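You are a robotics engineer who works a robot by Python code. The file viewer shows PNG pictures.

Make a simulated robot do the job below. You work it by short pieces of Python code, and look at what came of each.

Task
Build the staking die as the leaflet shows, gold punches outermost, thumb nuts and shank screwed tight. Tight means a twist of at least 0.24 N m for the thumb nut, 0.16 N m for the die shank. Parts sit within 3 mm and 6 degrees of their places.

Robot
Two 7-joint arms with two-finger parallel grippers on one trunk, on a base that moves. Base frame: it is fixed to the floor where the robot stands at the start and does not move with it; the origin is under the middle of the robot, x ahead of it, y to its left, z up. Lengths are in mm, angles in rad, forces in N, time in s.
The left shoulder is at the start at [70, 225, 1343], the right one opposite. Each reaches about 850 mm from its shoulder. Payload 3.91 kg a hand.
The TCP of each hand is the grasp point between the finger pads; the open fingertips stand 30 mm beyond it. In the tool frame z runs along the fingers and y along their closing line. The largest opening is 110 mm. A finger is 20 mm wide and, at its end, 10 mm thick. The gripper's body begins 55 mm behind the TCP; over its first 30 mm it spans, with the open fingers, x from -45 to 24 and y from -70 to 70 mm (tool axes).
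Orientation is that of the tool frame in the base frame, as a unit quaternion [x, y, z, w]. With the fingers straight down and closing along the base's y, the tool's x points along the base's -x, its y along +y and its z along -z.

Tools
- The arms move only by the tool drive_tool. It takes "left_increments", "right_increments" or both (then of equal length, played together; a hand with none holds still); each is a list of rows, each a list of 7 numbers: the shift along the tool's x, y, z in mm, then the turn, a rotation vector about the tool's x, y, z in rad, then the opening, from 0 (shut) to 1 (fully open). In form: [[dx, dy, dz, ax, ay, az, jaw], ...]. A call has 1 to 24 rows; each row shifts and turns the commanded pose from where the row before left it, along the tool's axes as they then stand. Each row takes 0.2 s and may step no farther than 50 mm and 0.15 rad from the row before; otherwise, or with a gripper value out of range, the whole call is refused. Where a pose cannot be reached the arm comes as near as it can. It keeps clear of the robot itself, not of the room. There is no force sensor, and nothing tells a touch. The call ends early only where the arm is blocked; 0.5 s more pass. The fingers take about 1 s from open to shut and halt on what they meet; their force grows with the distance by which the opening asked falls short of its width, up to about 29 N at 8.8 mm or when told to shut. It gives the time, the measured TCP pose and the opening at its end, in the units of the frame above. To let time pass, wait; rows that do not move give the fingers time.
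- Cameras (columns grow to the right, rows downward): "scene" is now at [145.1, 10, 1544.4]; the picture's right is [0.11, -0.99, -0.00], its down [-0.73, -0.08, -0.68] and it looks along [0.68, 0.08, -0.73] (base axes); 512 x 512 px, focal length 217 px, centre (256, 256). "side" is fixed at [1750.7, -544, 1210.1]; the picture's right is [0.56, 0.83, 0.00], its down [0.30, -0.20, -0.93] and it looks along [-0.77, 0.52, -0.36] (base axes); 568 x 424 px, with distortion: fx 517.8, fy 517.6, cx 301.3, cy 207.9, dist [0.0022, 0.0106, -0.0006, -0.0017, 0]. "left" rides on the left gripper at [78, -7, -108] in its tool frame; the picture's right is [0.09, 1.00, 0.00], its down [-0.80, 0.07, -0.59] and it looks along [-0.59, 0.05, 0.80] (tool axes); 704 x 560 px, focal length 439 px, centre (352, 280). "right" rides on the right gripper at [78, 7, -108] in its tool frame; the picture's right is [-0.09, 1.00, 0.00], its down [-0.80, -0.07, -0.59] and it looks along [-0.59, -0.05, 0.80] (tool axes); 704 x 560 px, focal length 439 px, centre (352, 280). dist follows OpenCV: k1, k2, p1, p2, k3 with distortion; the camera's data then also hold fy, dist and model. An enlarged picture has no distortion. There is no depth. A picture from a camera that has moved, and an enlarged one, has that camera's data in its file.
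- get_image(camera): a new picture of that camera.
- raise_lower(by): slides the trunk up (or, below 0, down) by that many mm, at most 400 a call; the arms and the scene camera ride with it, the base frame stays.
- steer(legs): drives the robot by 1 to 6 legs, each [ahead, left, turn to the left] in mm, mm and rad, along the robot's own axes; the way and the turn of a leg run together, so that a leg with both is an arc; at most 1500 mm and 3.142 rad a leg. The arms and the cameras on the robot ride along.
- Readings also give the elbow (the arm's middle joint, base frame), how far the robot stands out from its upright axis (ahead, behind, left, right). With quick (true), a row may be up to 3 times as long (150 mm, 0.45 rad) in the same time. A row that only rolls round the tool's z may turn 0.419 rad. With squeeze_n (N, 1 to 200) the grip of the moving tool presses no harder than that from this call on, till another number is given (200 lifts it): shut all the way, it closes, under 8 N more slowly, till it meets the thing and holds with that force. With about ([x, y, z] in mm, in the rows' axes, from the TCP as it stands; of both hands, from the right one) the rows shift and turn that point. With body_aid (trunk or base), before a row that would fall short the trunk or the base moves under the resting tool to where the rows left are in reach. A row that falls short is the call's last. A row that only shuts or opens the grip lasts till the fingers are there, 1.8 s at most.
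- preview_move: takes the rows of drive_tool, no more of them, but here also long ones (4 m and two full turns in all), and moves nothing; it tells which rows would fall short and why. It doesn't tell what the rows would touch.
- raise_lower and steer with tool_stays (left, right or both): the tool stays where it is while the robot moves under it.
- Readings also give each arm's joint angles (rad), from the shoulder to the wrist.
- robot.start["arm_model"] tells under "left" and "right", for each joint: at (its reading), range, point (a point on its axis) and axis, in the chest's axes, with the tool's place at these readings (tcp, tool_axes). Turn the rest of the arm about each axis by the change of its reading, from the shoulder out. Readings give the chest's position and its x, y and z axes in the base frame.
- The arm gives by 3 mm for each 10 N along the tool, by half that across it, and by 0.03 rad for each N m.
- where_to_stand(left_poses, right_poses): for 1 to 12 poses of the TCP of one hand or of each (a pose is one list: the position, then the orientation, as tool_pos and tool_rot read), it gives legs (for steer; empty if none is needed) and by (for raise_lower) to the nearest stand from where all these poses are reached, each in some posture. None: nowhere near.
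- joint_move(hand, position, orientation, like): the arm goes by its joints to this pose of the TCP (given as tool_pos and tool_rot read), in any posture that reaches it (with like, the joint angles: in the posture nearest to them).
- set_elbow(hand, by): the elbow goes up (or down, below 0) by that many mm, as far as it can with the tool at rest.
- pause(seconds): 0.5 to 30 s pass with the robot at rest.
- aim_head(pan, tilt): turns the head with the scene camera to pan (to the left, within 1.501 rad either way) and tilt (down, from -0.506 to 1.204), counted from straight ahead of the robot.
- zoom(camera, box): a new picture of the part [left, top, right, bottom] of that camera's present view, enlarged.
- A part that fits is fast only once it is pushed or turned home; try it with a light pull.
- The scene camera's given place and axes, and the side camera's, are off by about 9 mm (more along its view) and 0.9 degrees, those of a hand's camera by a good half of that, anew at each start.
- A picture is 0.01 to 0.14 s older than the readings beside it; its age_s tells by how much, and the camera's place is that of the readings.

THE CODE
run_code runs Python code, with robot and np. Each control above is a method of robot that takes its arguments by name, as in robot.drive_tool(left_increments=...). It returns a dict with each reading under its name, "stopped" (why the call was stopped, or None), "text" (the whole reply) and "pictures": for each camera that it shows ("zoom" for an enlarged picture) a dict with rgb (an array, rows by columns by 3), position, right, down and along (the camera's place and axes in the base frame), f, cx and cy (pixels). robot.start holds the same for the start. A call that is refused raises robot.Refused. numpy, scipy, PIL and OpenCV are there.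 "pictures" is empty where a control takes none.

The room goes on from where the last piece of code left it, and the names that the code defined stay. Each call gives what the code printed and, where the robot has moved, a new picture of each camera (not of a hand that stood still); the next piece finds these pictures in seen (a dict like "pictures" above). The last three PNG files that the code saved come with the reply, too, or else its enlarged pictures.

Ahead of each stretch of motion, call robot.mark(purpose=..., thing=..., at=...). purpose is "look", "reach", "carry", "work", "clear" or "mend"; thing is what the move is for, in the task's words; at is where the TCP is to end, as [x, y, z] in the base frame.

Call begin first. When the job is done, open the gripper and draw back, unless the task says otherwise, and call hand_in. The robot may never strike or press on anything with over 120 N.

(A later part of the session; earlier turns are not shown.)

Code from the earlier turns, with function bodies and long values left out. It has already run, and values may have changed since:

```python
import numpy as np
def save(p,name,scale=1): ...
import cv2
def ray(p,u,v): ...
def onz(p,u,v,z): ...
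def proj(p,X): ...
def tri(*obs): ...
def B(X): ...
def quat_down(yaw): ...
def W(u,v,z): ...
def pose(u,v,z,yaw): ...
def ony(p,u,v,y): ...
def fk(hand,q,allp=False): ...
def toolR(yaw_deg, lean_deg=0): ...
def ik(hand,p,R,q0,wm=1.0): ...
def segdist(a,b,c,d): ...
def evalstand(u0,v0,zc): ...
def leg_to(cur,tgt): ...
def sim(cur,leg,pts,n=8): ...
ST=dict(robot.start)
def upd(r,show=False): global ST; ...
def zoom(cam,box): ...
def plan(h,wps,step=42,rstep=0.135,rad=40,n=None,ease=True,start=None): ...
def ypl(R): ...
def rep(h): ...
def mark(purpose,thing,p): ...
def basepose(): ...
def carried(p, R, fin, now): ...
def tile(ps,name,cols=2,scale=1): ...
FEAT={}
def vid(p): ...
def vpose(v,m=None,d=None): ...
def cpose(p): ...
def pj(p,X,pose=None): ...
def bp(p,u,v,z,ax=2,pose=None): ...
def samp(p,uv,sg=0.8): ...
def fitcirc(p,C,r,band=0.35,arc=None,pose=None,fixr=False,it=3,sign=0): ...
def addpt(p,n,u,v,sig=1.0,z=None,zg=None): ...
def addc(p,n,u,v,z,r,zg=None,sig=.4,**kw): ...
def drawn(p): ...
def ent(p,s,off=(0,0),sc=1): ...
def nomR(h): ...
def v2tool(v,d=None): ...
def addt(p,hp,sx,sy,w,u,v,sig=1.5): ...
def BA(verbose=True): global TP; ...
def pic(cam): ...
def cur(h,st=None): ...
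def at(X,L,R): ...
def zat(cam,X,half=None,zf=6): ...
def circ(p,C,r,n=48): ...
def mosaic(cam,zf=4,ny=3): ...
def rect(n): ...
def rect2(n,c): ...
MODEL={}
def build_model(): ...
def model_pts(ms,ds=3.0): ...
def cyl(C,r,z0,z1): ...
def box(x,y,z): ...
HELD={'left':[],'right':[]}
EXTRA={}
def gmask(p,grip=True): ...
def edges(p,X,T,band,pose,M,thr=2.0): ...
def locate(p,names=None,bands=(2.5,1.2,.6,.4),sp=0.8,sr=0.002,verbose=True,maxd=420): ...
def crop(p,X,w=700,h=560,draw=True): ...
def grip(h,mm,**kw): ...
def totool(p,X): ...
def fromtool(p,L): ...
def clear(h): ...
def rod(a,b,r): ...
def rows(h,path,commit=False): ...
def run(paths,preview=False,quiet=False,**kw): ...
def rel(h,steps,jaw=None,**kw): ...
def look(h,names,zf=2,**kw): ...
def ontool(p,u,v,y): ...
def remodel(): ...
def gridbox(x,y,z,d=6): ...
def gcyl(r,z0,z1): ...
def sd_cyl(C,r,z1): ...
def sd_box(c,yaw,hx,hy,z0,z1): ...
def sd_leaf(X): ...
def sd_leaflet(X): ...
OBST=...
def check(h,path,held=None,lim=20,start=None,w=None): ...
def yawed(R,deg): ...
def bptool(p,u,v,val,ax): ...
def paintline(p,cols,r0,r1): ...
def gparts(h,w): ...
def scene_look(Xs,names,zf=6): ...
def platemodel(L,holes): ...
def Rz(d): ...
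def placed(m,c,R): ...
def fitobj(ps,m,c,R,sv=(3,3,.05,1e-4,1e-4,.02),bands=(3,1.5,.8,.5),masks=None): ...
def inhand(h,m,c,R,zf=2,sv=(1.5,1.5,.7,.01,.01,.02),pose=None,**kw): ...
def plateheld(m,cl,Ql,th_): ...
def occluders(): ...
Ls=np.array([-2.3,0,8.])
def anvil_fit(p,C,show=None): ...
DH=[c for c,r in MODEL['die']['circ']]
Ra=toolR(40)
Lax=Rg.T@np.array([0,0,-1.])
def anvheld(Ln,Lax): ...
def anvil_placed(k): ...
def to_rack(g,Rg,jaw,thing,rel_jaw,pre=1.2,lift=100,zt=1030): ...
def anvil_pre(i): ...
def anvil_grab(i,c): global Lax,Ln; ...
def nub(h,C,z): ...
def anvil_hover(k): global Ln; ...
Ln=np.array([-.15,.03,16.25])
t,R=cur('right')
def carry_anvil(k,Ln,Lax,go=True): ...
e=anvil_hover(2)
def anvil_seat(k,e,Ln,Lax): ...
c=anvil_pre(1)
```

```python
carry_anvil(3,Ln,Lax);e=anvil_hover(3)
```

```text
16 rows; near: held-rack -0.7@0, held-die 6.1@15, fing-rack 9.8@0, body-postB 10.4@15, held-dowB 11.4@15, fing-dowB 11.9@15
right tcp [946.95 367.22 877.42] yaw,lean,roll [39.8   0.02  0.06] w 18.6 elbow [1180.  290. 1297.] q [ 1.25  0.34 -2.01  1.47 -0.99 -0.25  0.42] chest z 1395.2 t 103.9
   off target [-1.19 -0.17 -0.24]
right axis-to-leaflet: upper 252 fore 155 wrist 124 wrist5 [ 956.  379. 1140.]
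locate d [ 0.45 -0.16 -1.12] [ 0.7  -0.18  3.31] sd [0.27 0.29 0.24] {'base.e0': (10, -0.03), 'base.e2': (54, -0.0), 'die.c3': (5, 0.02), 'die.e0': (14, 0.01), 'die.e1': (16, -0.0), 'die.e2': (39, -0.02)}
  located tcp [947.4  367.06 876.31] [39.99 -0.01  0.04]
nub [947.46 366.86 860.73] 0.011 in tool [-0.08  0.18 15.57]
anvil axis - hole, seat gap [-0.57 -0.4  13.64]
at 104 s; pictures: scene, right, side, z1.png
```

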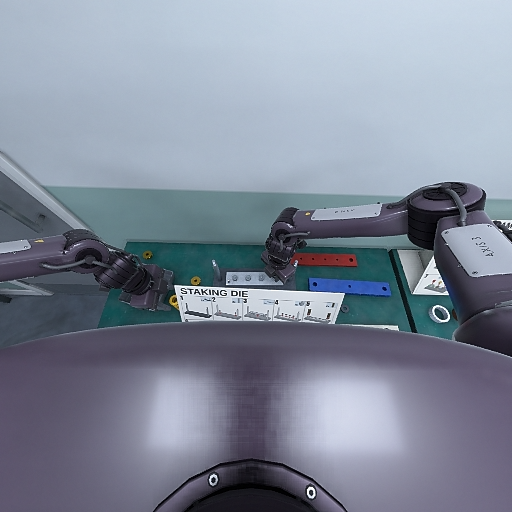

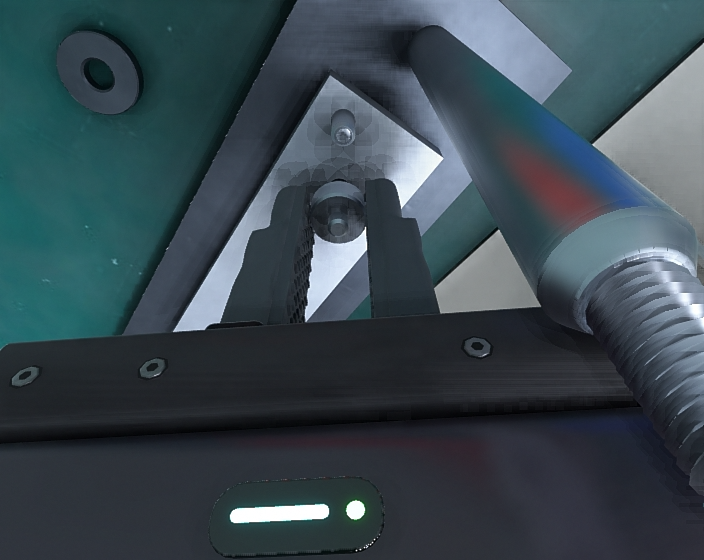

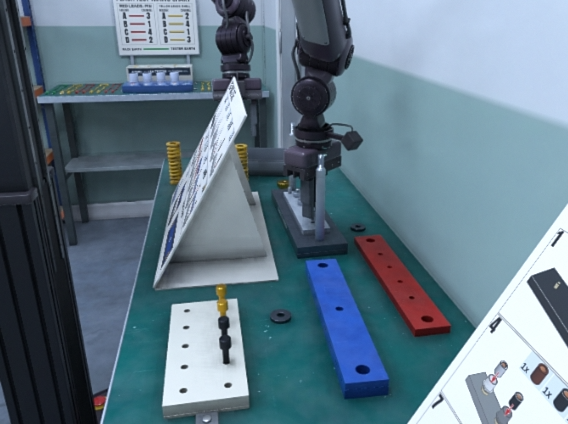

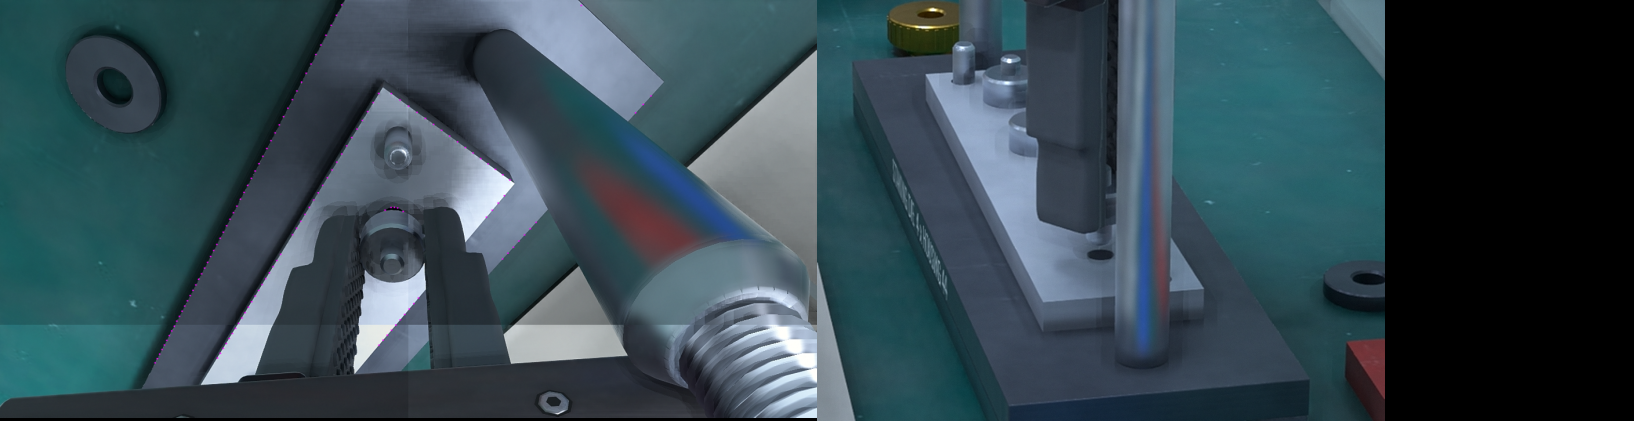

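```python
anvil_seat(3,e,Ln,Lax);anvil_placed(3)
mark('clear','anvil',cur('right')[0]+[0,0,170]);grip('right',31);p,R=cur('right')
cr=(FEAT['red_H1']+FEAT['red_H2'])/2;yr=np.degrees(np.arctan2(*(FEAT['red_H2']-FEAT['red_H1'])[[1,0]]));print(cr,yr,np.linalg.norm(FEAT['red_H2']-FEAT['red_H1']))
Rr=toolR(yr);g=np.r_[cr[:2],860.]
P=plan('right',[(p+[-2,0,110],R),(np.r_[p[0]-2,372,1035],R),((1085,420,1030),toolR(8),60),(g+[0,-3,90],Rr,66),(g,Rr,66)],rad=[10,30,50,30],step=46)
check('right',P);mark('reach','red plate',g);run({'right':P});clear('right')
m=look('right',['red','blue','base'],bands=(3.5,2,1,.5,.4))
tile([zat('scene',(875,380,830),zf=6),zat('side',(875,367,840),zf=6)],'z1.png',scale=1.3)
```

```text
locate d [-0.95  0.55 -0.49] [1.63 1.75 2.06] sd [0.26 0.27 0.24] {'base.e0': (11, -0.06), 'base.e1': (13, -0.42), 'base.e2': (48, 0.03), 'die.e0': (7, 0.04), 'die.e1': (16, 0.0), 'die.e2': (31, -0.04)}
  located tcp [948.55 367.19 862.47] [39.96 -0.   -0.03]
nub [948.27 367.15 846.9 ] 0.009 in tool [-0.24 -0.14 15.57]
seated: anvil axis - hole, gap [ 0.22 -0.1  -0.2 ] slip [-0.16 -0.32  0.  ]
right width 30.6 t 106.0
[1131.87  459.19  811.32] -1.1167616648276488 255.82482718837272
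13 rows; near: fing-anvD3 5.3@0, fing-die 8.6@0, body-postB 10.2@0, body-wall 13.0@12, wrist-postB 13.4@0, fing-dowB 14.5@0, fing-anvD2 17.9@0, fing-base 18.6@0, cam-postB 18.8@0
right tcp [1131.79  459.09  859.61] yaw,lean,roll [-0.93 -0.06  0.04] w 65.6 elbow [1251.  261. 1304.] q [ 1.25  0.6  -2.    1.16 -0.9  -0.02  0.63] chest z 1392.1 t 109.8
   off target [-0.08 -0.1  -0.39]
right axis-to-leaflet: upper 285 fore 209 wrist 219 wrist5 [1135.  454. 1127.]
locate d [ 0.12 -0.27 -0.33] [-0.61  0.42  1.02] sd [0.27 0.26 0.22] {'blue.c1': (24, -0.07), 'blue.e0': (12, 0.04), 'blue.e2': (30, 0.24), 'red.c1': (24, 0.01), 'red.c2': (24, -0.02), 'red.e0': (38, -0.01), 'red.e2': (40, -0.03)}
  located tcp [1131.9   458.83  859.28] [-0.87 -0.04  0.07]
at 110 s; pictures: scene, right, side, z2.png, z1.png
```

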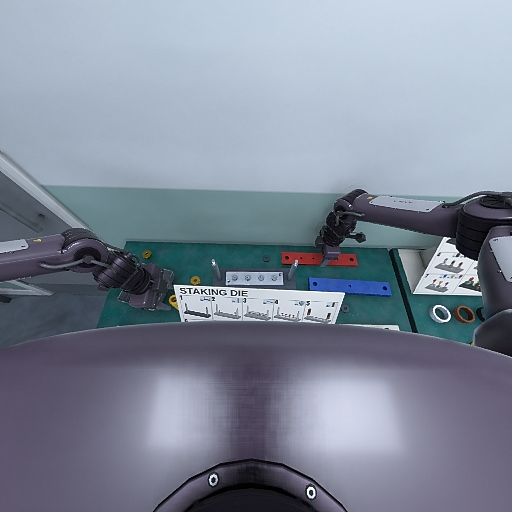

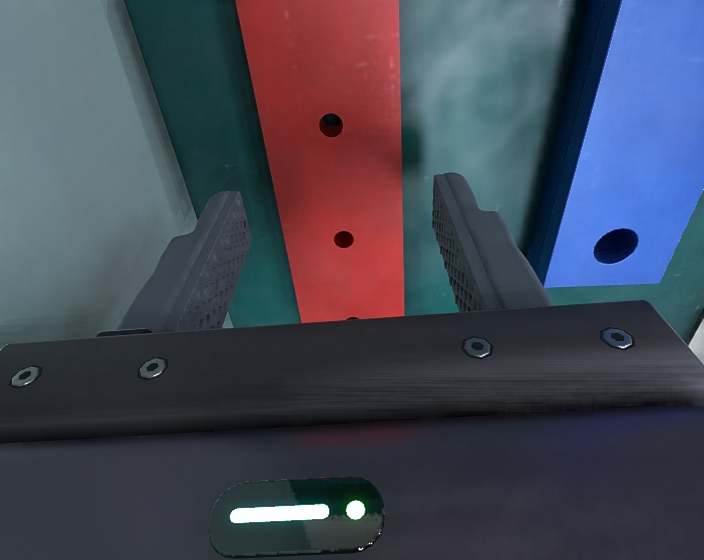

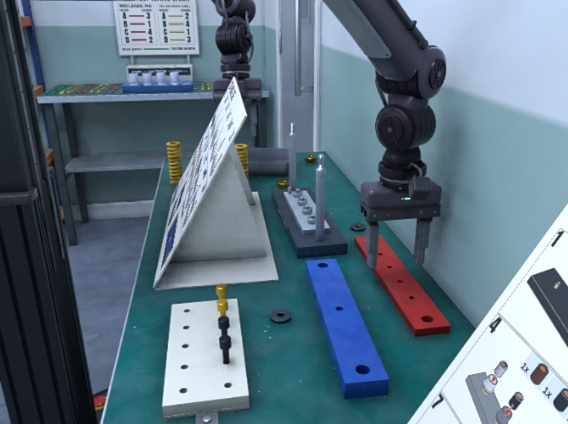

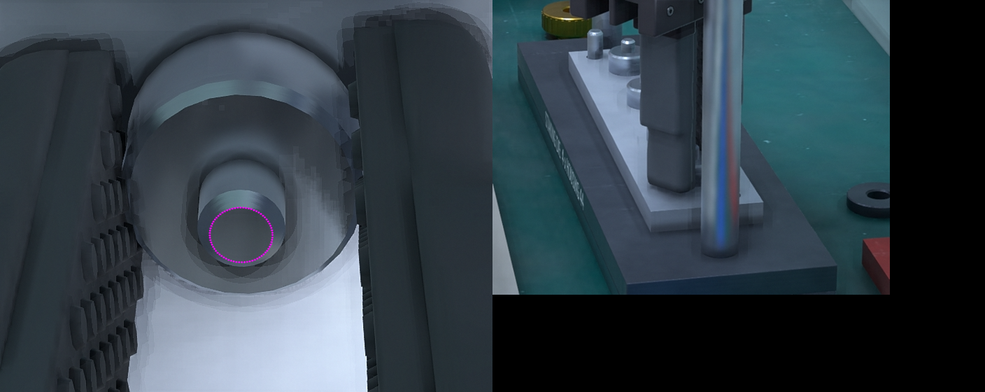

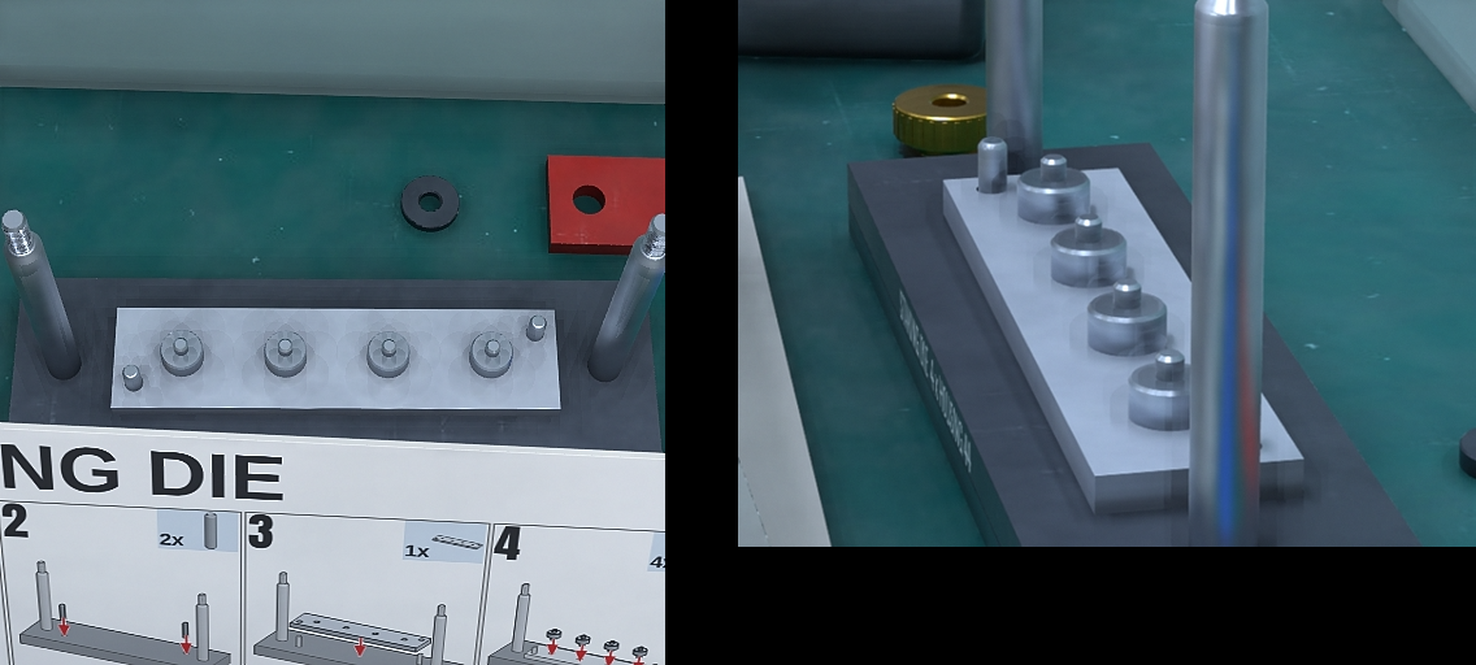

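```python
MODEL['die']['circ']=[]
MODEL['nut1']=dict(circ=[(FEAT['nut1'],16.9)]);MODEL['spr1']=dict(circ=[(FEAT['spring1'],16)])
ml=mosaic('left',2,2);locate(ml,['base','nut1'])
z=zat('left',FEAT['spring1'],zf=4);c,r,e=fitcirc(z,FEAT['spring1'],16,band=.15);print(c,r,e,FEAT['spring1']);c2,r2,e2=fitcirc(z,c,9.6,band=.2);print(c2,r2,e2)
zb_=zat('left',np.r_[FEAT['spring1'][:2],801],zf=6);print(fitcirc(zb_,np.r_[c[:2],800],16,band=.15,arc=(100,260),fixr=True))
tile([drawn(z),drawn(zb_)],'z1.png');print(cur('left')[0])
```

```text
locate d [-0.71 -0.13  0.02] [ 0.19  0.92 -0.06] sd [0.51 0.53 0.57] {'base.e0': (30, 0.07), 'base.e2': (13, 0.07), 'base.e3': (10, 0.02), 'nut1.c0': (23, 0.38)}
[621.77 265.15 898.81] 15.946604190228856 0.027726586410515175 [622.55 265.32 898.81]
[621.54 265.13 898.81] 8.611712038276796 0.014089302801259175
(array([623.24, 265.15, 800.  ]), 16, np.float64(0.03823979545009929))
[609.52 264.7  948.38]
at 110 s; pictures: z1.png
```

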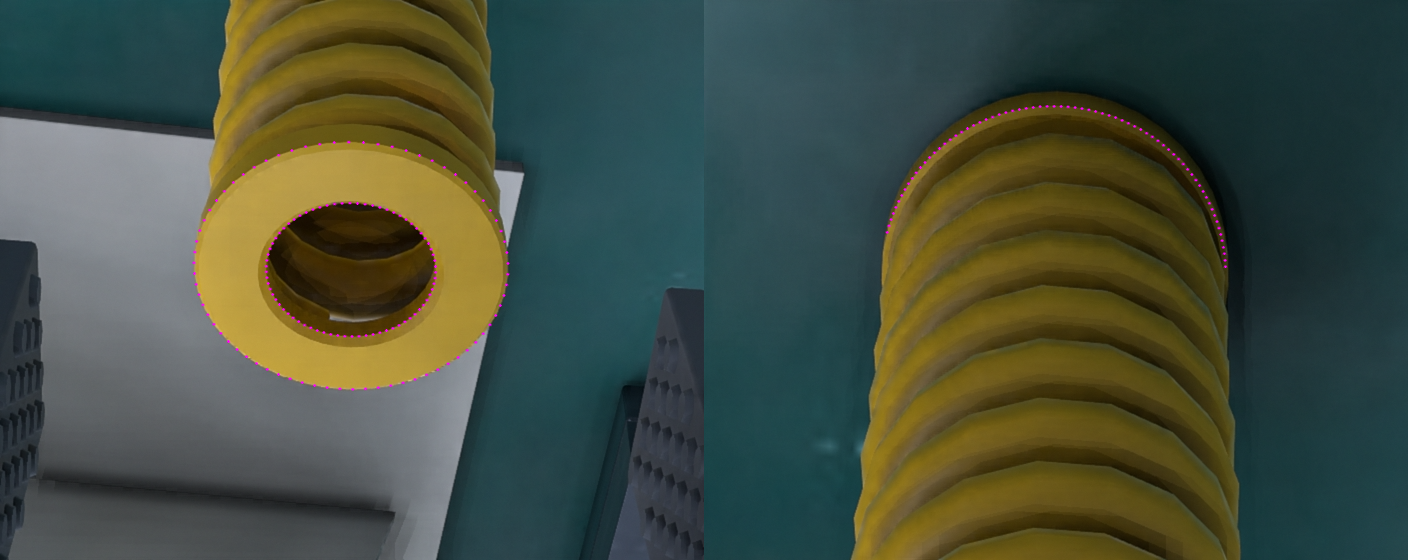

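```python
S1=np.array([622.1,265.15,898.8]);p,R=cur('left');gs=at(S1,Ls,R)
P=plan('left',[(gs+[0,0,22],R),(gs,R)],rad=8,step=20);check('left',P)
mark('reach','spring',gs);run({'left':P+[(gs,R,0)]})
def spring_inhand(h,Xg):
    z=zat(h,Xg+[0,0,-3],zf=4);c,r,e=fitcirc(z,Xg-[0,0,.4],16,band=.15);ci,ri,ei=fitcirc(z,Xg-[0,0,1],8.5,band=.2);print('top',c,round(r,2),round(e,3),'inner',ci,round(ri,2));return z,c+[0,0,.4]
ml=mosaic('left',2,2);locate(ml,['base','nut1']);z,c=spring_inhand('left',S1)
zb_=zat('left',np.r_[S1[:2],801],zf=6);cb,_,_=fitcirc(zb_,np.r_[S1[:2],802.8],16,band=.08,arc=(100,260),fixr=True);print('bottom',cb)
tile([drawn(z),drawn(zb_)],'z1.png');rep('left')
```

```text
4 rows; near: fing-spring1 10.8@1
left tcp [619.43 264.58 906.85] yaw,lean,roll [-180.     12.16   -0.08] w 31.7 elbow [ 374.  143. 1346.] q [ 1.3   1.19 -2.14  1.99 -0.69 -0.23  0.64] chest z 1392.4 t 111.9
   off target [ 1.26 -0.57  0.71]
locate d [-0.64  0.77 -0.19] [0.79 0.87 1.88] sd [0.59 0.53 0.59] {'base.e2': (16, 0.19), 'base.e3': (19, 0.04), 'nut1.c0': (22, 0.29)}
top [623.01 265.29 898.4 ] 15.85 0.098 inner [623.21 265.53 897.8 ] 8.65
bottom [622.67 265.08 802.8 ]
left tcp [618.78 265.35 906.66] yaw,lean,roll [-179.89   12.11   -0.04] w 31.7 elbow [ 374.  143. 1346.] q [ 1.3   1.19 -2.14  1.99 -0.69 -0.23  0.64] chest z 1392.4 t 111.9
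at 112 s; pictures: scene, left, side, z1.png
```

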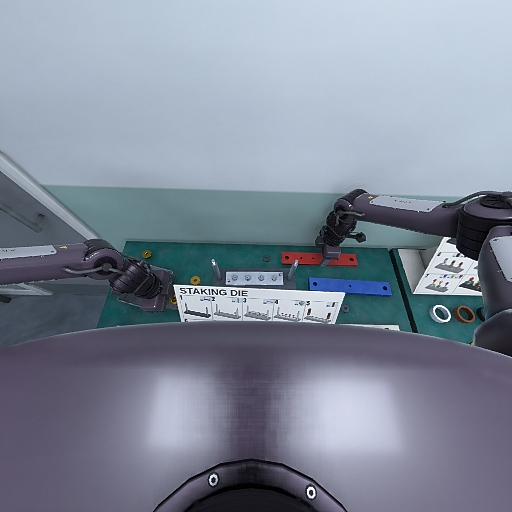

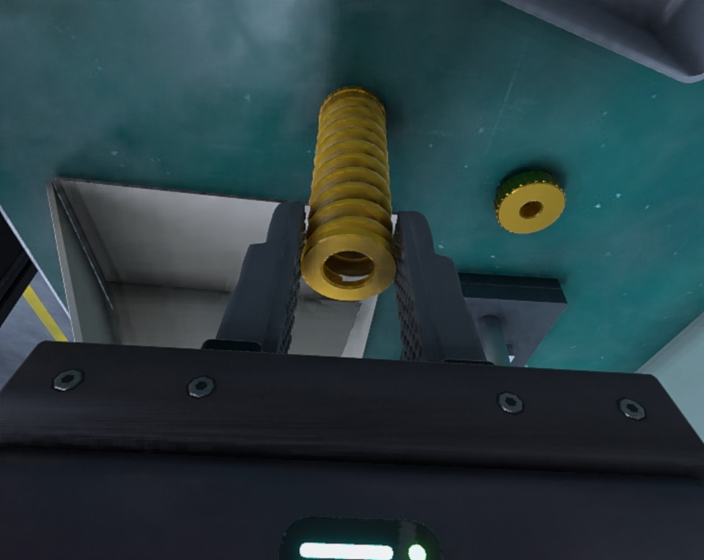

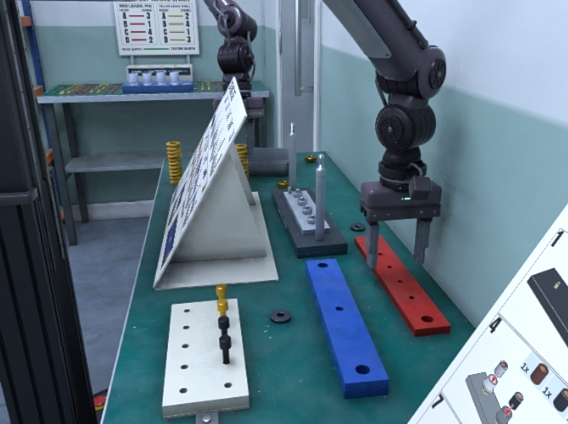

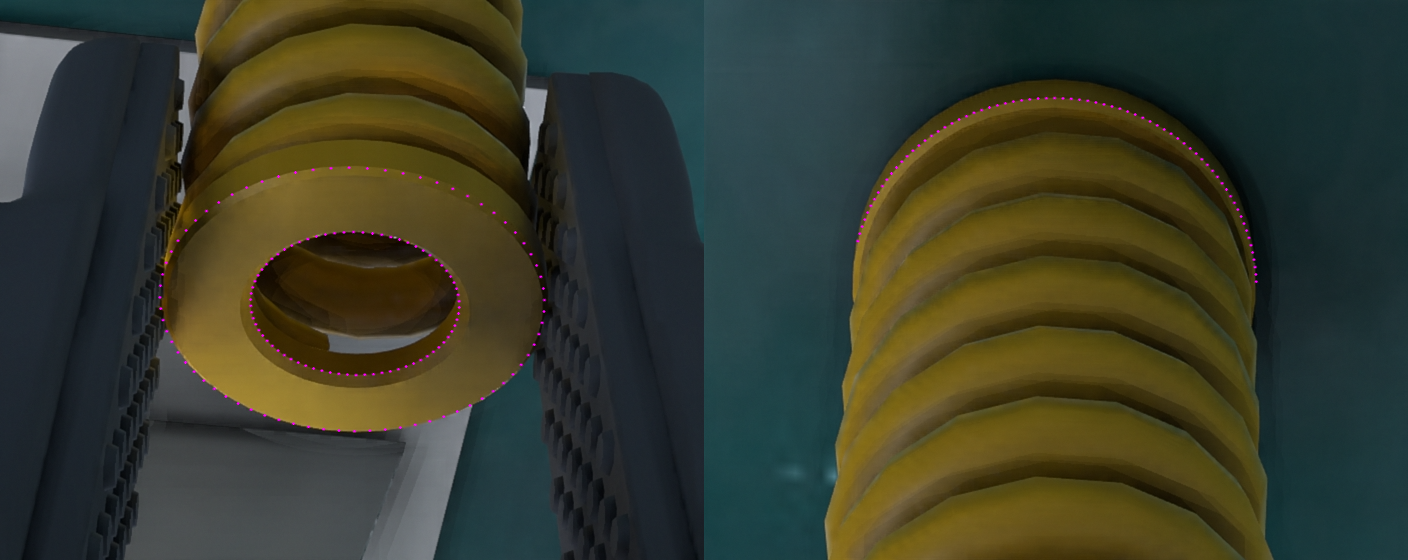

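```python
St=totool(ml,[623.0,265.4,898.8]);Sb=totool(ml,[622.75,265.15,799.7]);print(St,Sb)
def rod2(a,b,r): return np.vstack([rod(a+(b-a)*t,a+(b-a)*(t+.1),r) for t in np.arange(0,.95,.1)])
HELD['left']=[rod2(St,Sb,16)];del OBST['spring1'];del MODEL['spr1']
p,R=cur('left');Rs=toolR(180,12.1);hov=at(FEAT['postB']+[0,0,6],Sb,Rs);print(hov)
P=plan('left',[(p+[-4,4,50],R),((625,355,1060),Rs),((700,378,1105),Rs),((hov[0]-25,hov[1]+2,1103),Rs),(hov,Rs)],rad=[25,50,40,14],step=45)
check('left',P,HELD['left'][0],w=32);r=run({'left':P},preview=True)
```

```text
[-2.47  0.05  8.57] [ 18.57  -0.14 105.41]
[ 999.05  367.74 1088.35]
14 rows; near: held-table 8.1@0, held-postB 10.5@13
14 rows: every row is in reach
at 112 s; pictures: scene, side
```

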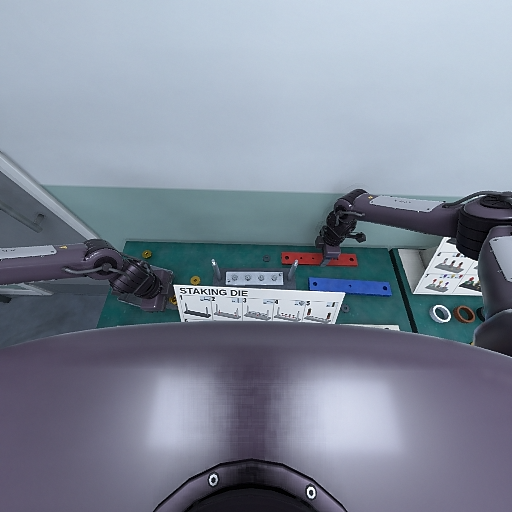

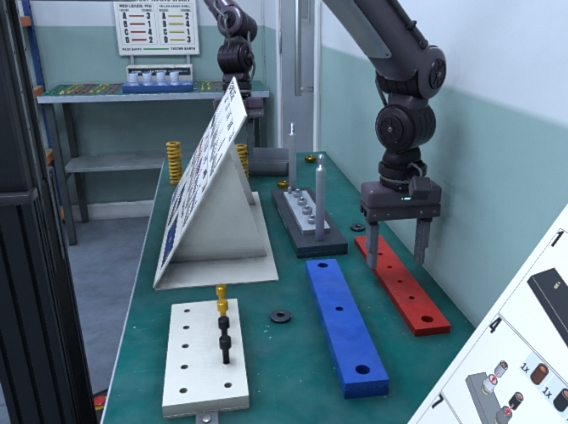

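```python
mark('carry','spring',hov-[0,0,160]);run({'left':P});clear('left')
def spring_hover(post):
    global St,Sb
    ml=mosaic('left',2,2);locate(ml,['base','die','red','blue'],bands=(3.5,2,1,.5,.4))
    z,c=spring_inhand('left',fromtool(ml,St));ax=(Sb-St)/np.linalg.norm(Sb-St)
    zb_=zat('left',fromtool(ml,Sb),zf=5);cb,_,_=fitcirc(zb_,fromtool(ml,Sb-3.1*ax),16,band=.08,arc=(100,260),fixr=True)
    print('slip top',totool(ml,c)-St,'bottom',totool(ml,cb)-(Sb-3.1*ax))
    e=fromtool(ml,Sb)-FEAT[post];et=fromtool(ml,St)-FEAT[post];print('bottom - post top',e,'top',et)
    circ(zb_,FEAT[post]-[0,0,26],8);zs=zat('side',FEAT[post]+[0,0,20],zf=5);circ(zs,fromtool(ml,Sb),16,24);circ(zs,fromtool(ml,St),16,24)
    tile([drawn(zb_),drawn(zs)],'z1.png');return e,et
e,et=spring_hover('postB')
```

```text
left tcp [1000.74  366.83 1089.78] yaw,lean,roll [179.97  12.12  -0.08] w 31.4 elbow [ 663.  321. 1400.] q [ 1.61  0.01 -1.75  1.53 -1.18  0.05  1.54] chest z 1390.6 t 115.6
   off target [ 1.69 -0.91  1.43]
left axis-to-leaflet: upper 336 fore 309 wrist 200 wrist5 [ 946.  357. 1351.]
locate d [-0.89  0.37  0.29] [0.69 1.72 0.36] sd [0.55 0.54 0.45] {'base.e0': (7, 0.06), 'base.e1': (22, -0.28), 'base.e2': (10, 0.08), 'blue.e0': (14, 0.37), 'blue.e3': (6, -0.03), 'red.c0': (24, 0.17), 'red.c4': (24, 0.18), 'red.e0': (30, -0.03), 'red.e2': (22, -0.28)}
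top [1004.13  367.08 1081.81] 15.63 0.06 inner [1004.08  367.19 1081.21] 8.63
slip top [-0.09 -0.16  0.02] bottom [-0.44 -1.18  0.09]
bottom - post top [ 0.65 -0.62  7.72] top [  1.06  -0.36 106.82]
at 116 s; pictures: scene, left, side, z1.png
```

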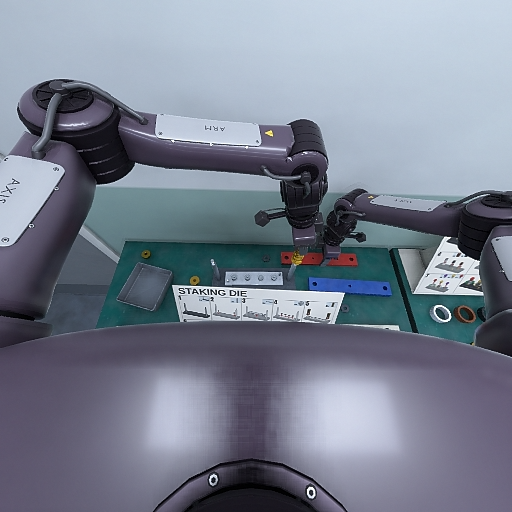

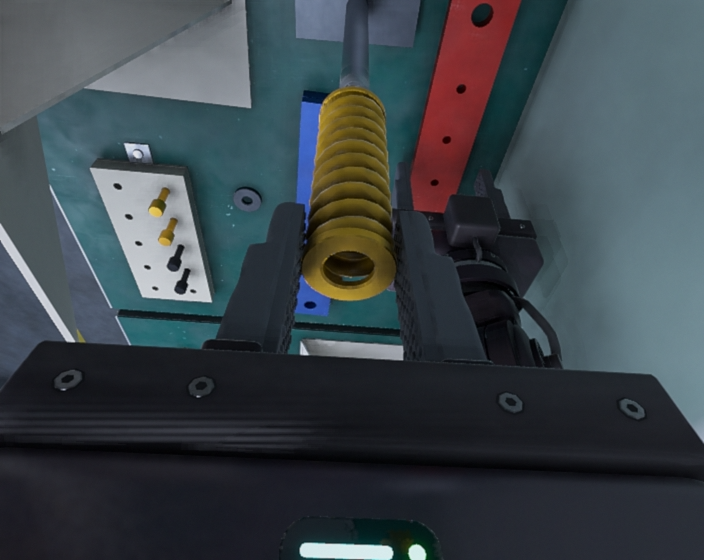

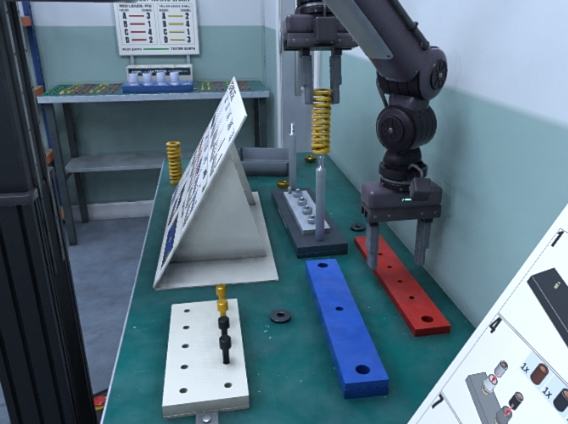

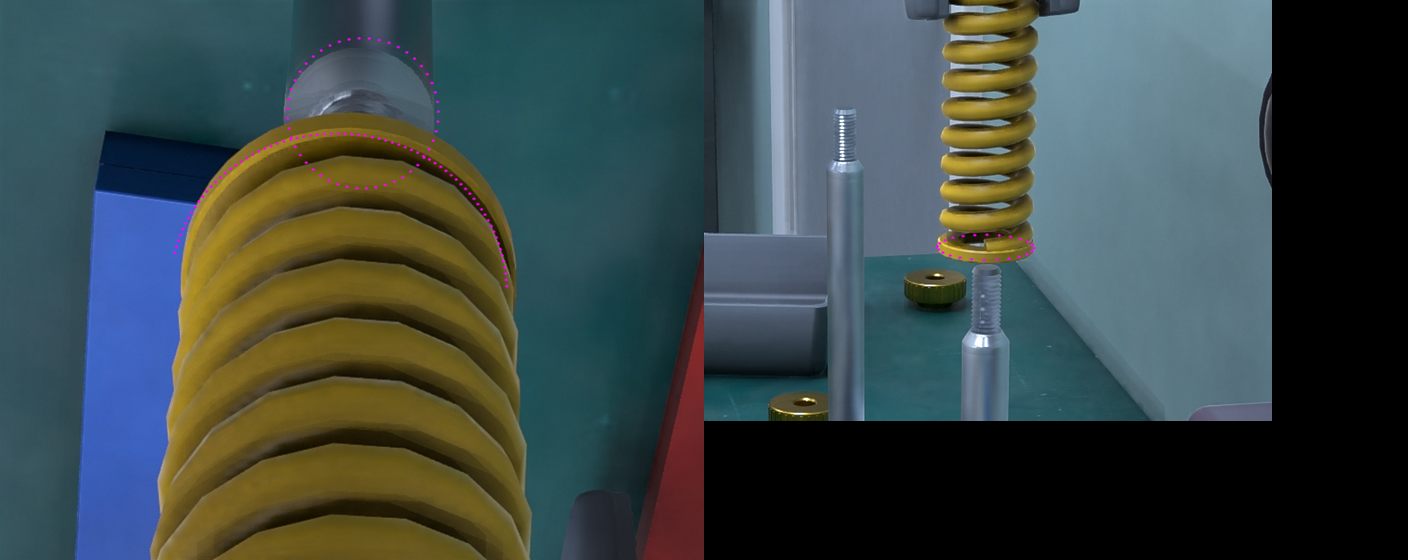

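```python
def spring_down(post,e,et):
    c=-(e[:2]+et[:2])/2;D=e[2]+FEAT[post][2]-820.9
    zs=[5,15,27,40,62,87,112,135,D-12,D-4,D+.6]
    mark('carry','spring',cur('left')[0]+[c[0],c[1],-D]);rel('left',[(*c,-z) for z in zs]);clear('left')
    ml=mosaic('left',2,2);locate(ml,['base','die','red','blue'])
    print('bottom - seat',fromtool(ml,Sb)-np.r_[FEAT[post][:2],820.9],'top',fromtool(ml,St)-np.r_[FEAT[post][:2],920])
    tile([zat('side',np.r_[FEAT[post][:2],860],zf=4),zat('scene',np.r_[FEAT[post][:2],860],zf=6)],'z1.png')
spring_down('postB',e,et)
```

```text
left tcp [1000.62  367.81  929.38] yaw,lean,roll [-179.98   12.29    0.1 ] w 31.4 elbow [ 690.  305. 1311.] q [ 1.31 -0.08 -1.97  1.24 -0.93 -0.09  1.32] chest z 1396.0 t 118.2
   off target [1.63 0.12 2.12]
left axis-to-leaflet: upper 254 fore 177 wrist 119 wrist5 [ 942.  368. 1190.]
locate d [-1.43  0.29 -0.32] [ 0.72  1.96 -2.1 ] sd [0.28 0.3  0.31] {'base.e0': (22, 0.28), 'base.e1': (16, -0.22), 'base.e2': (25, -0.05), 'die.e0': (8, 0.02), 'die.e1': (14, -0.08), 'die.e2': (10, 0.06), 'red.c0': (24, 0.1), 'red.c1': (24, 0.11), 'red.c4': (24, 0.15), 'red.e0': (32, -0.05), 'red.e2': (58, -0.25), 'red.e3': (16, -0.08)}
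bottom - seat [0.28 0.63 1.21] top [0.43 0.56 1.21]
at 118 s; pictures: scene, left, side, z1.png
```

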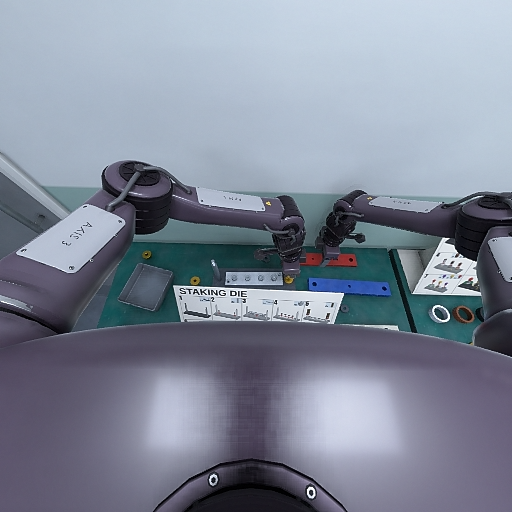

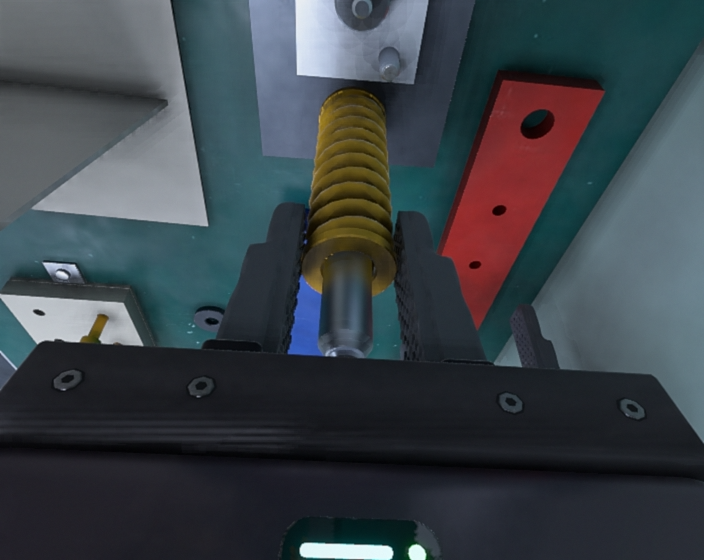

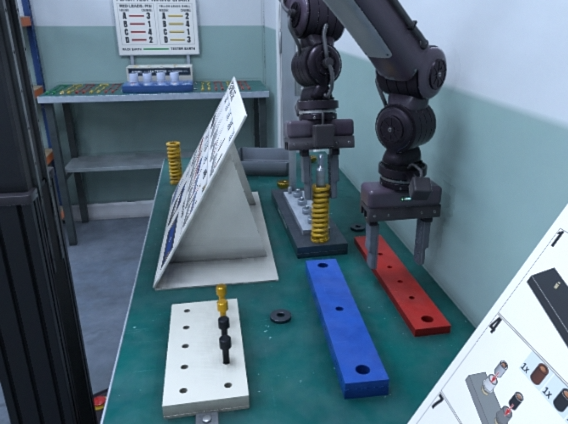

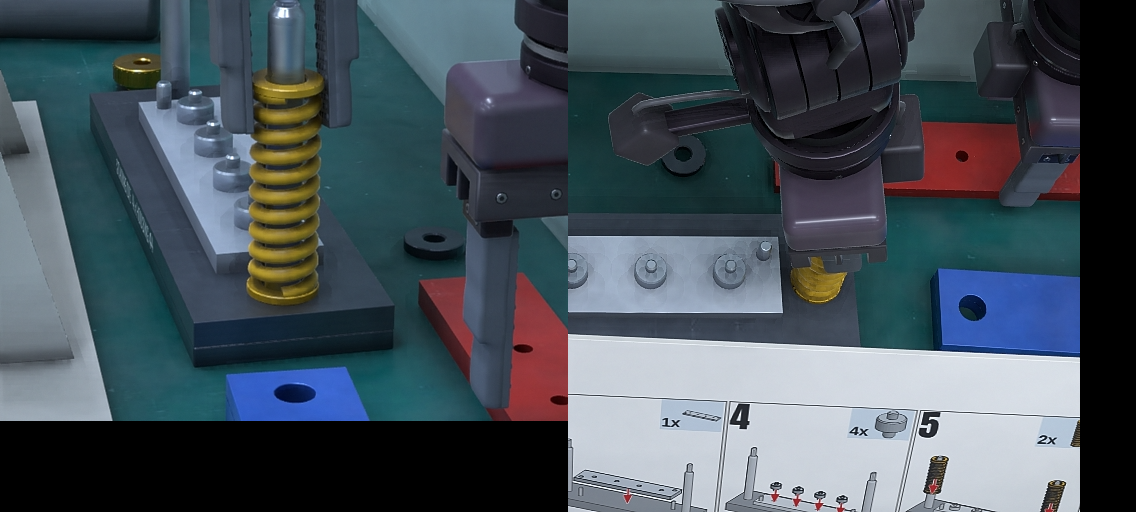

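```python
mark('clear','spring',cur('left')[0]+[0,0,100]);grip('left',50);HELD['left']=[]
OBST['sprB']=sd_cyl(FEAT['postB'],16,921);EXTRA['sprB']=cyl(FEAT['postB'],17,821,921)
p,R=cur('left');S2=np.r_[FEAT['spring2'][:2],899.5];gs=at(S2,Ls,Rs)
P=plan('left',[(p+[0,0,100],R),((900,372,1032),Rs),((690,372,1030),Rs),((585,310,1010),Rs,54),(gs+[-2,10,75],Rs),(gs+[0,0,40],Rs,54)],rad=[25,40,60,60,20],step=46)
check('left',P);r=run({'left':P},preview=True)
if 'every row is in reach' in r['text']:
    mark('reach','spring',gs);run({'left':P})
    ml=mosaic('left',2,2);z=zat('left',S2,zf=4);c,r,e=fitcirc(z,S2-[0,0,.4],16,band=.2);print(c,r,e,S2)
    zb_=zat('left',np.r_[S2[:2],801],zf=6);cb=fitcirc(zb_,np.r_[c[:2],802.8],16,band=.1,arc=(100,260),fixr=True)[0];print(cb)
    tile([drawn(z),drawn(zb_)],'z1.png',scale=.8)
```

```text
left width 50.4 t 119.0
18 rows; near: fing-sprB 9.0@0, body-postB 13.7@0, fing-postB 16.9@0
18 rows: every row is in reach
left tcp [561.3  111.52 945.92] yaw,lean,roll [179.82  12.14  -0.01] w 53.4 elbow [ 350.  -34. 1404.] q [ 1.21  1.81 -2.26  2.32 -0.59 -0.34  0.17] chest z 1396.8 t 123.8
   off target [-1.19  1.26 -0.92]
[565.86 109.35 899.1 ] 15.87380369511246 0.022778943852918697 [566.42 110.27 899.5 ]
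[566.52 109.44 802.8 ]
at 124 s; pictures: scene, left, side, z1.png
```

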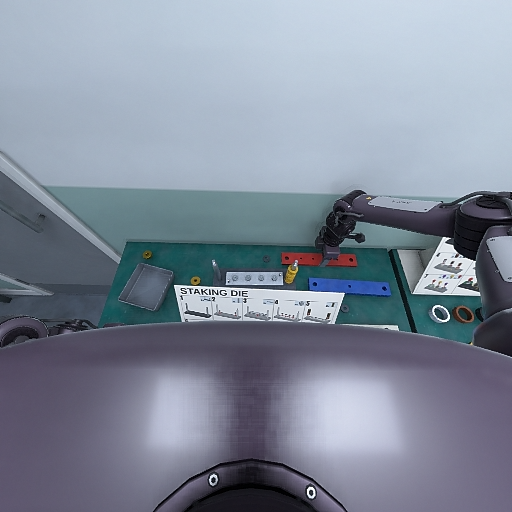

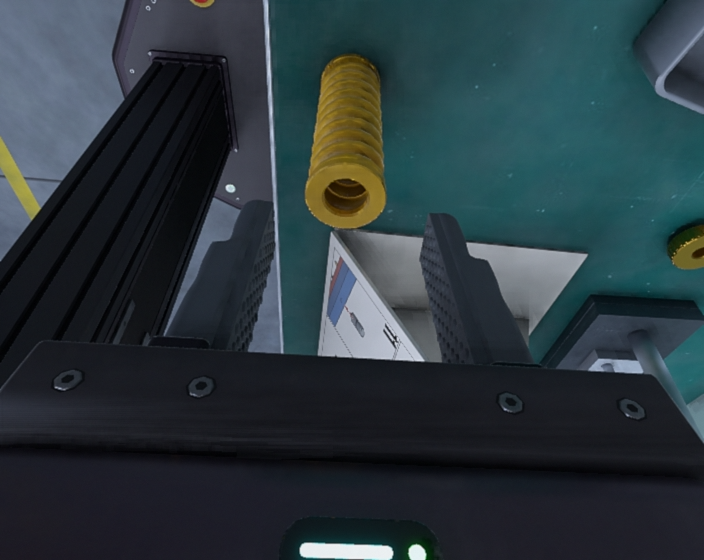

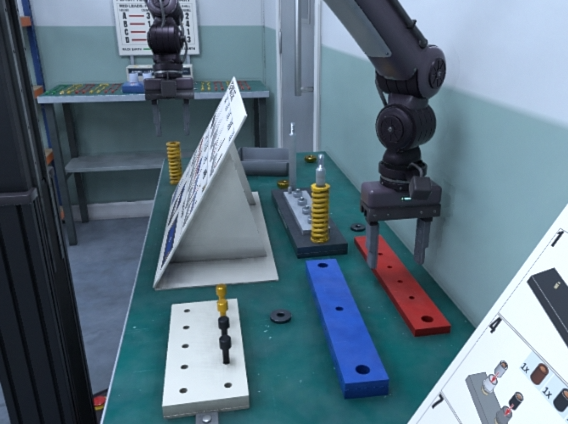

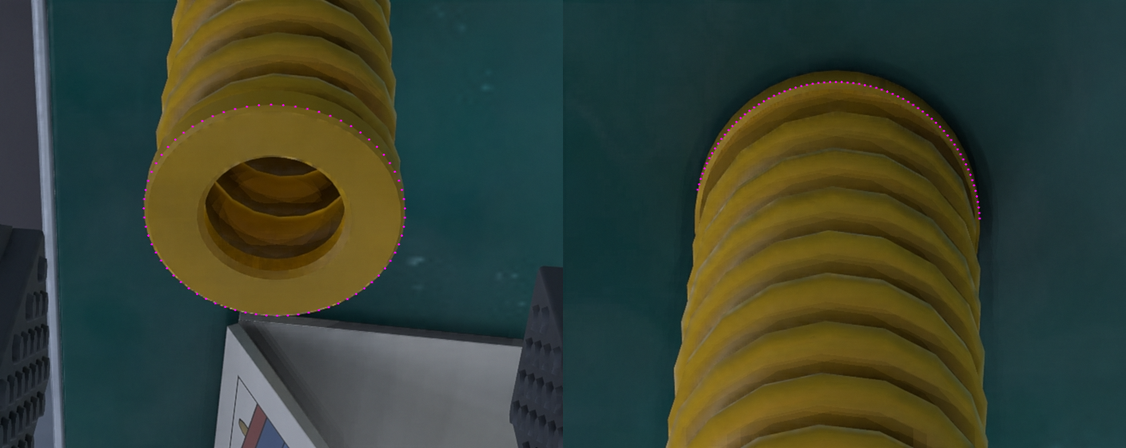

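```python
S2=np.array([566.2,109.4,898.8]);p,R=cur('left');gs=at(S2,Ls,R)
P=plan('left',[(gs+[0,0,22],R),(gs,R)],rad=8,step=20)
mark('reach','spring',gs);run({'left':P+[(gs,R,0)]})
ml=mosaic('left',2,2);z,c=spring_inhand('left',S2)
assert 30<ST['left_gripper_width']<33
St=totool(ml,c);Sb=totool(ml,np.r_[c[:2],c[2]-100]);print(St,Sb)
HELD['left']=[rod2(St,Sb,16)];del OBST['spring2']
p,R=cur('left');hov=at(FEAT['postA']+[0,0,7],Sb,R)
P=plan('left',[(p+[0,4,55],R),((585,300,1050),R),((660,370,1105),R),((hov[0]-12,hov[1],1103),R),(hov,R)],rad=[25,70,40,12],step=45)
check('left',P,HELD['left'][0],w=32);r=run({'left':P},preview=True)
assert 'every row is in reach' in r['text']
mark('carry','spring',hov-[0,0,160]);run({'left':P});e,et=spring_hover('postA')
```

```text
left tcp [561.3  108.15 908.44] yaw,lean,roll [-179.85   12.16   -0.04] w 30.5 elbow [ 345.    9. 1387.] q [ 1.16  1.65 -2.35  2.2  -0.41 -0.34  0.18] chest z 1396.8 t 125.7
   off target [-0.97 -1.27  2.31]
top [566.97 107.95 898.4 ] 16.03 0.078 inner [565.86 108.09 897.8 ] 7.58
[-3.51 -0.2  10.62] [ 17.55  -0.14 108.38]
12 rows; near: held-table 6.8@0, held-postA 12.0@11
12 rows: every row is in reach
left tcp [ 743.38  364.52 1089.72] yaw,lean,roll [-179.89   12.32   -0.03] w 30.5 elbow [ 432.  233. 1389.] q [ 1.54  0.86 -1.7   2.03 -1.24 -0.    1.17] chest z 1397.4 t 129.2
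   off target [ 1.07 -2.34 -2.31]
locate d [-1.01  0.96 -0.02] [2.03 2.17 1.25] sd [0.56 0.55 0.64] {'base.e0': (38, 0.05), 'base.e2': (40, 0.35), 'die.e0': (20, 0.02), 'die.e2': (12, 0.06), 'die.e3': (9, 0.03)}
top [ 747.82  365.56 1079.66] 15.9 0.143 inner [ 747.86  365.71 1079.06] 8.73
slip top [ 0.22  0.26 -0.05] bottom [ 0.45 -0.56 -0.1 ]
bottom - post top [ 0.13 -1.14  4.67] top [  0.07  -1.36 104.67]
at 129 s; pictures: scene, left, side, z1.png
```

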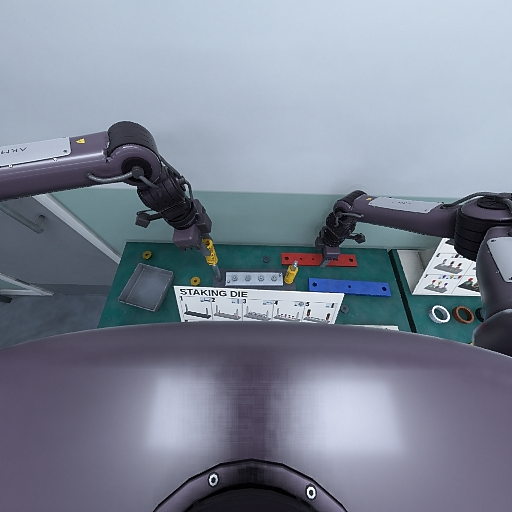

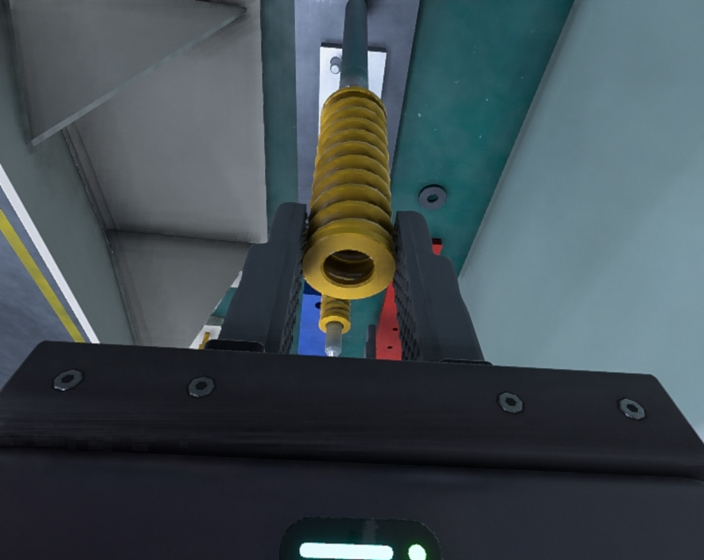

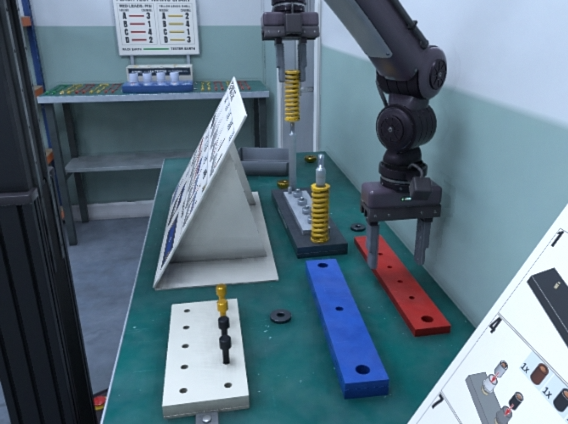

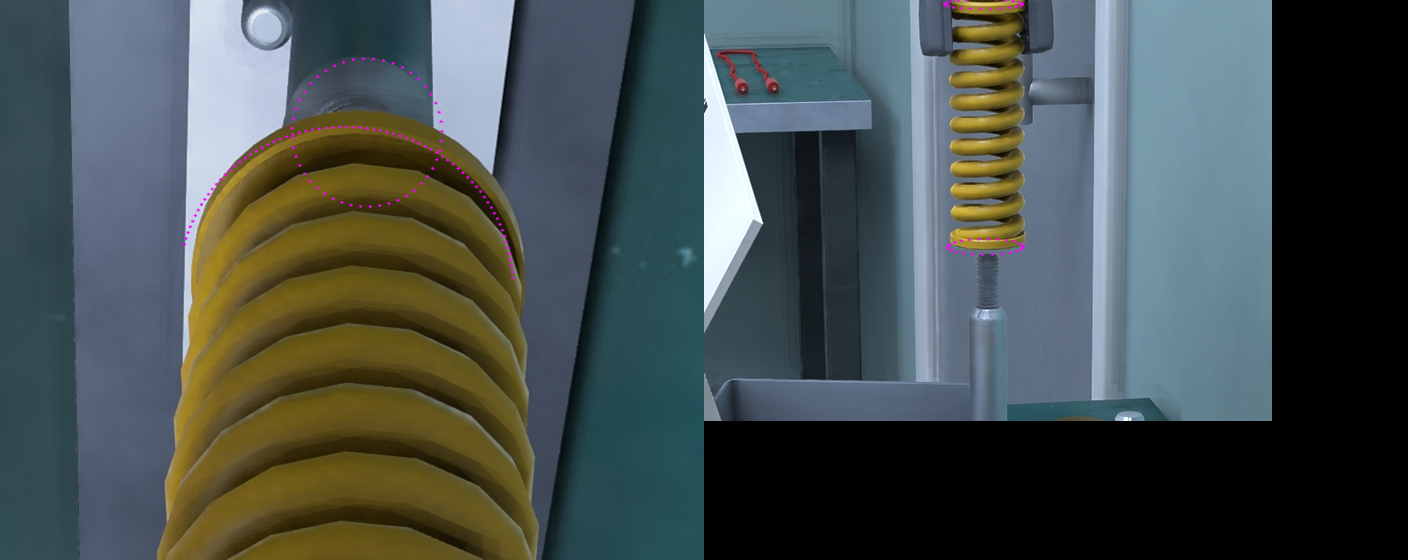

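```python
spring_down('postA',np.array([.1,-.35,5.8]),np.array([.1,-.45,105]))
```

```text
left tcp [743.83 365.7  931.05] yaw,lean,roll [-179.84   12.28   -0.03] w 30.5 elbow [ 460.  246. 1319.] q [ 1.27  0.73 -1.89  1.74 -0.91 -0.18  0.93] chest z 1396.0 t 131.7
   off target [ 1.56 -0.17  2.24]
left axis-to-leaflet: upper 332 fore 172 wrist 109 wrist5 [ 679.  373. 1189.]
locate d [-1.45  0.84 -0.06] [1.48 1.74 0.6 ] sd [0.34 0.39 0.34] {'base.e0': (30, -0.03), 'base.e2': (27, 0.04), 'base.e3': (29, 0.07), 'die.e0': (14, -0.0), 'die.e2': (5, -0.18)}
bottom - seat [ 0.12 -0.13  0.45] top [ 0.08 -0.3   1.35]
at 132 s; pictures: scene, left, side, z1.png
```

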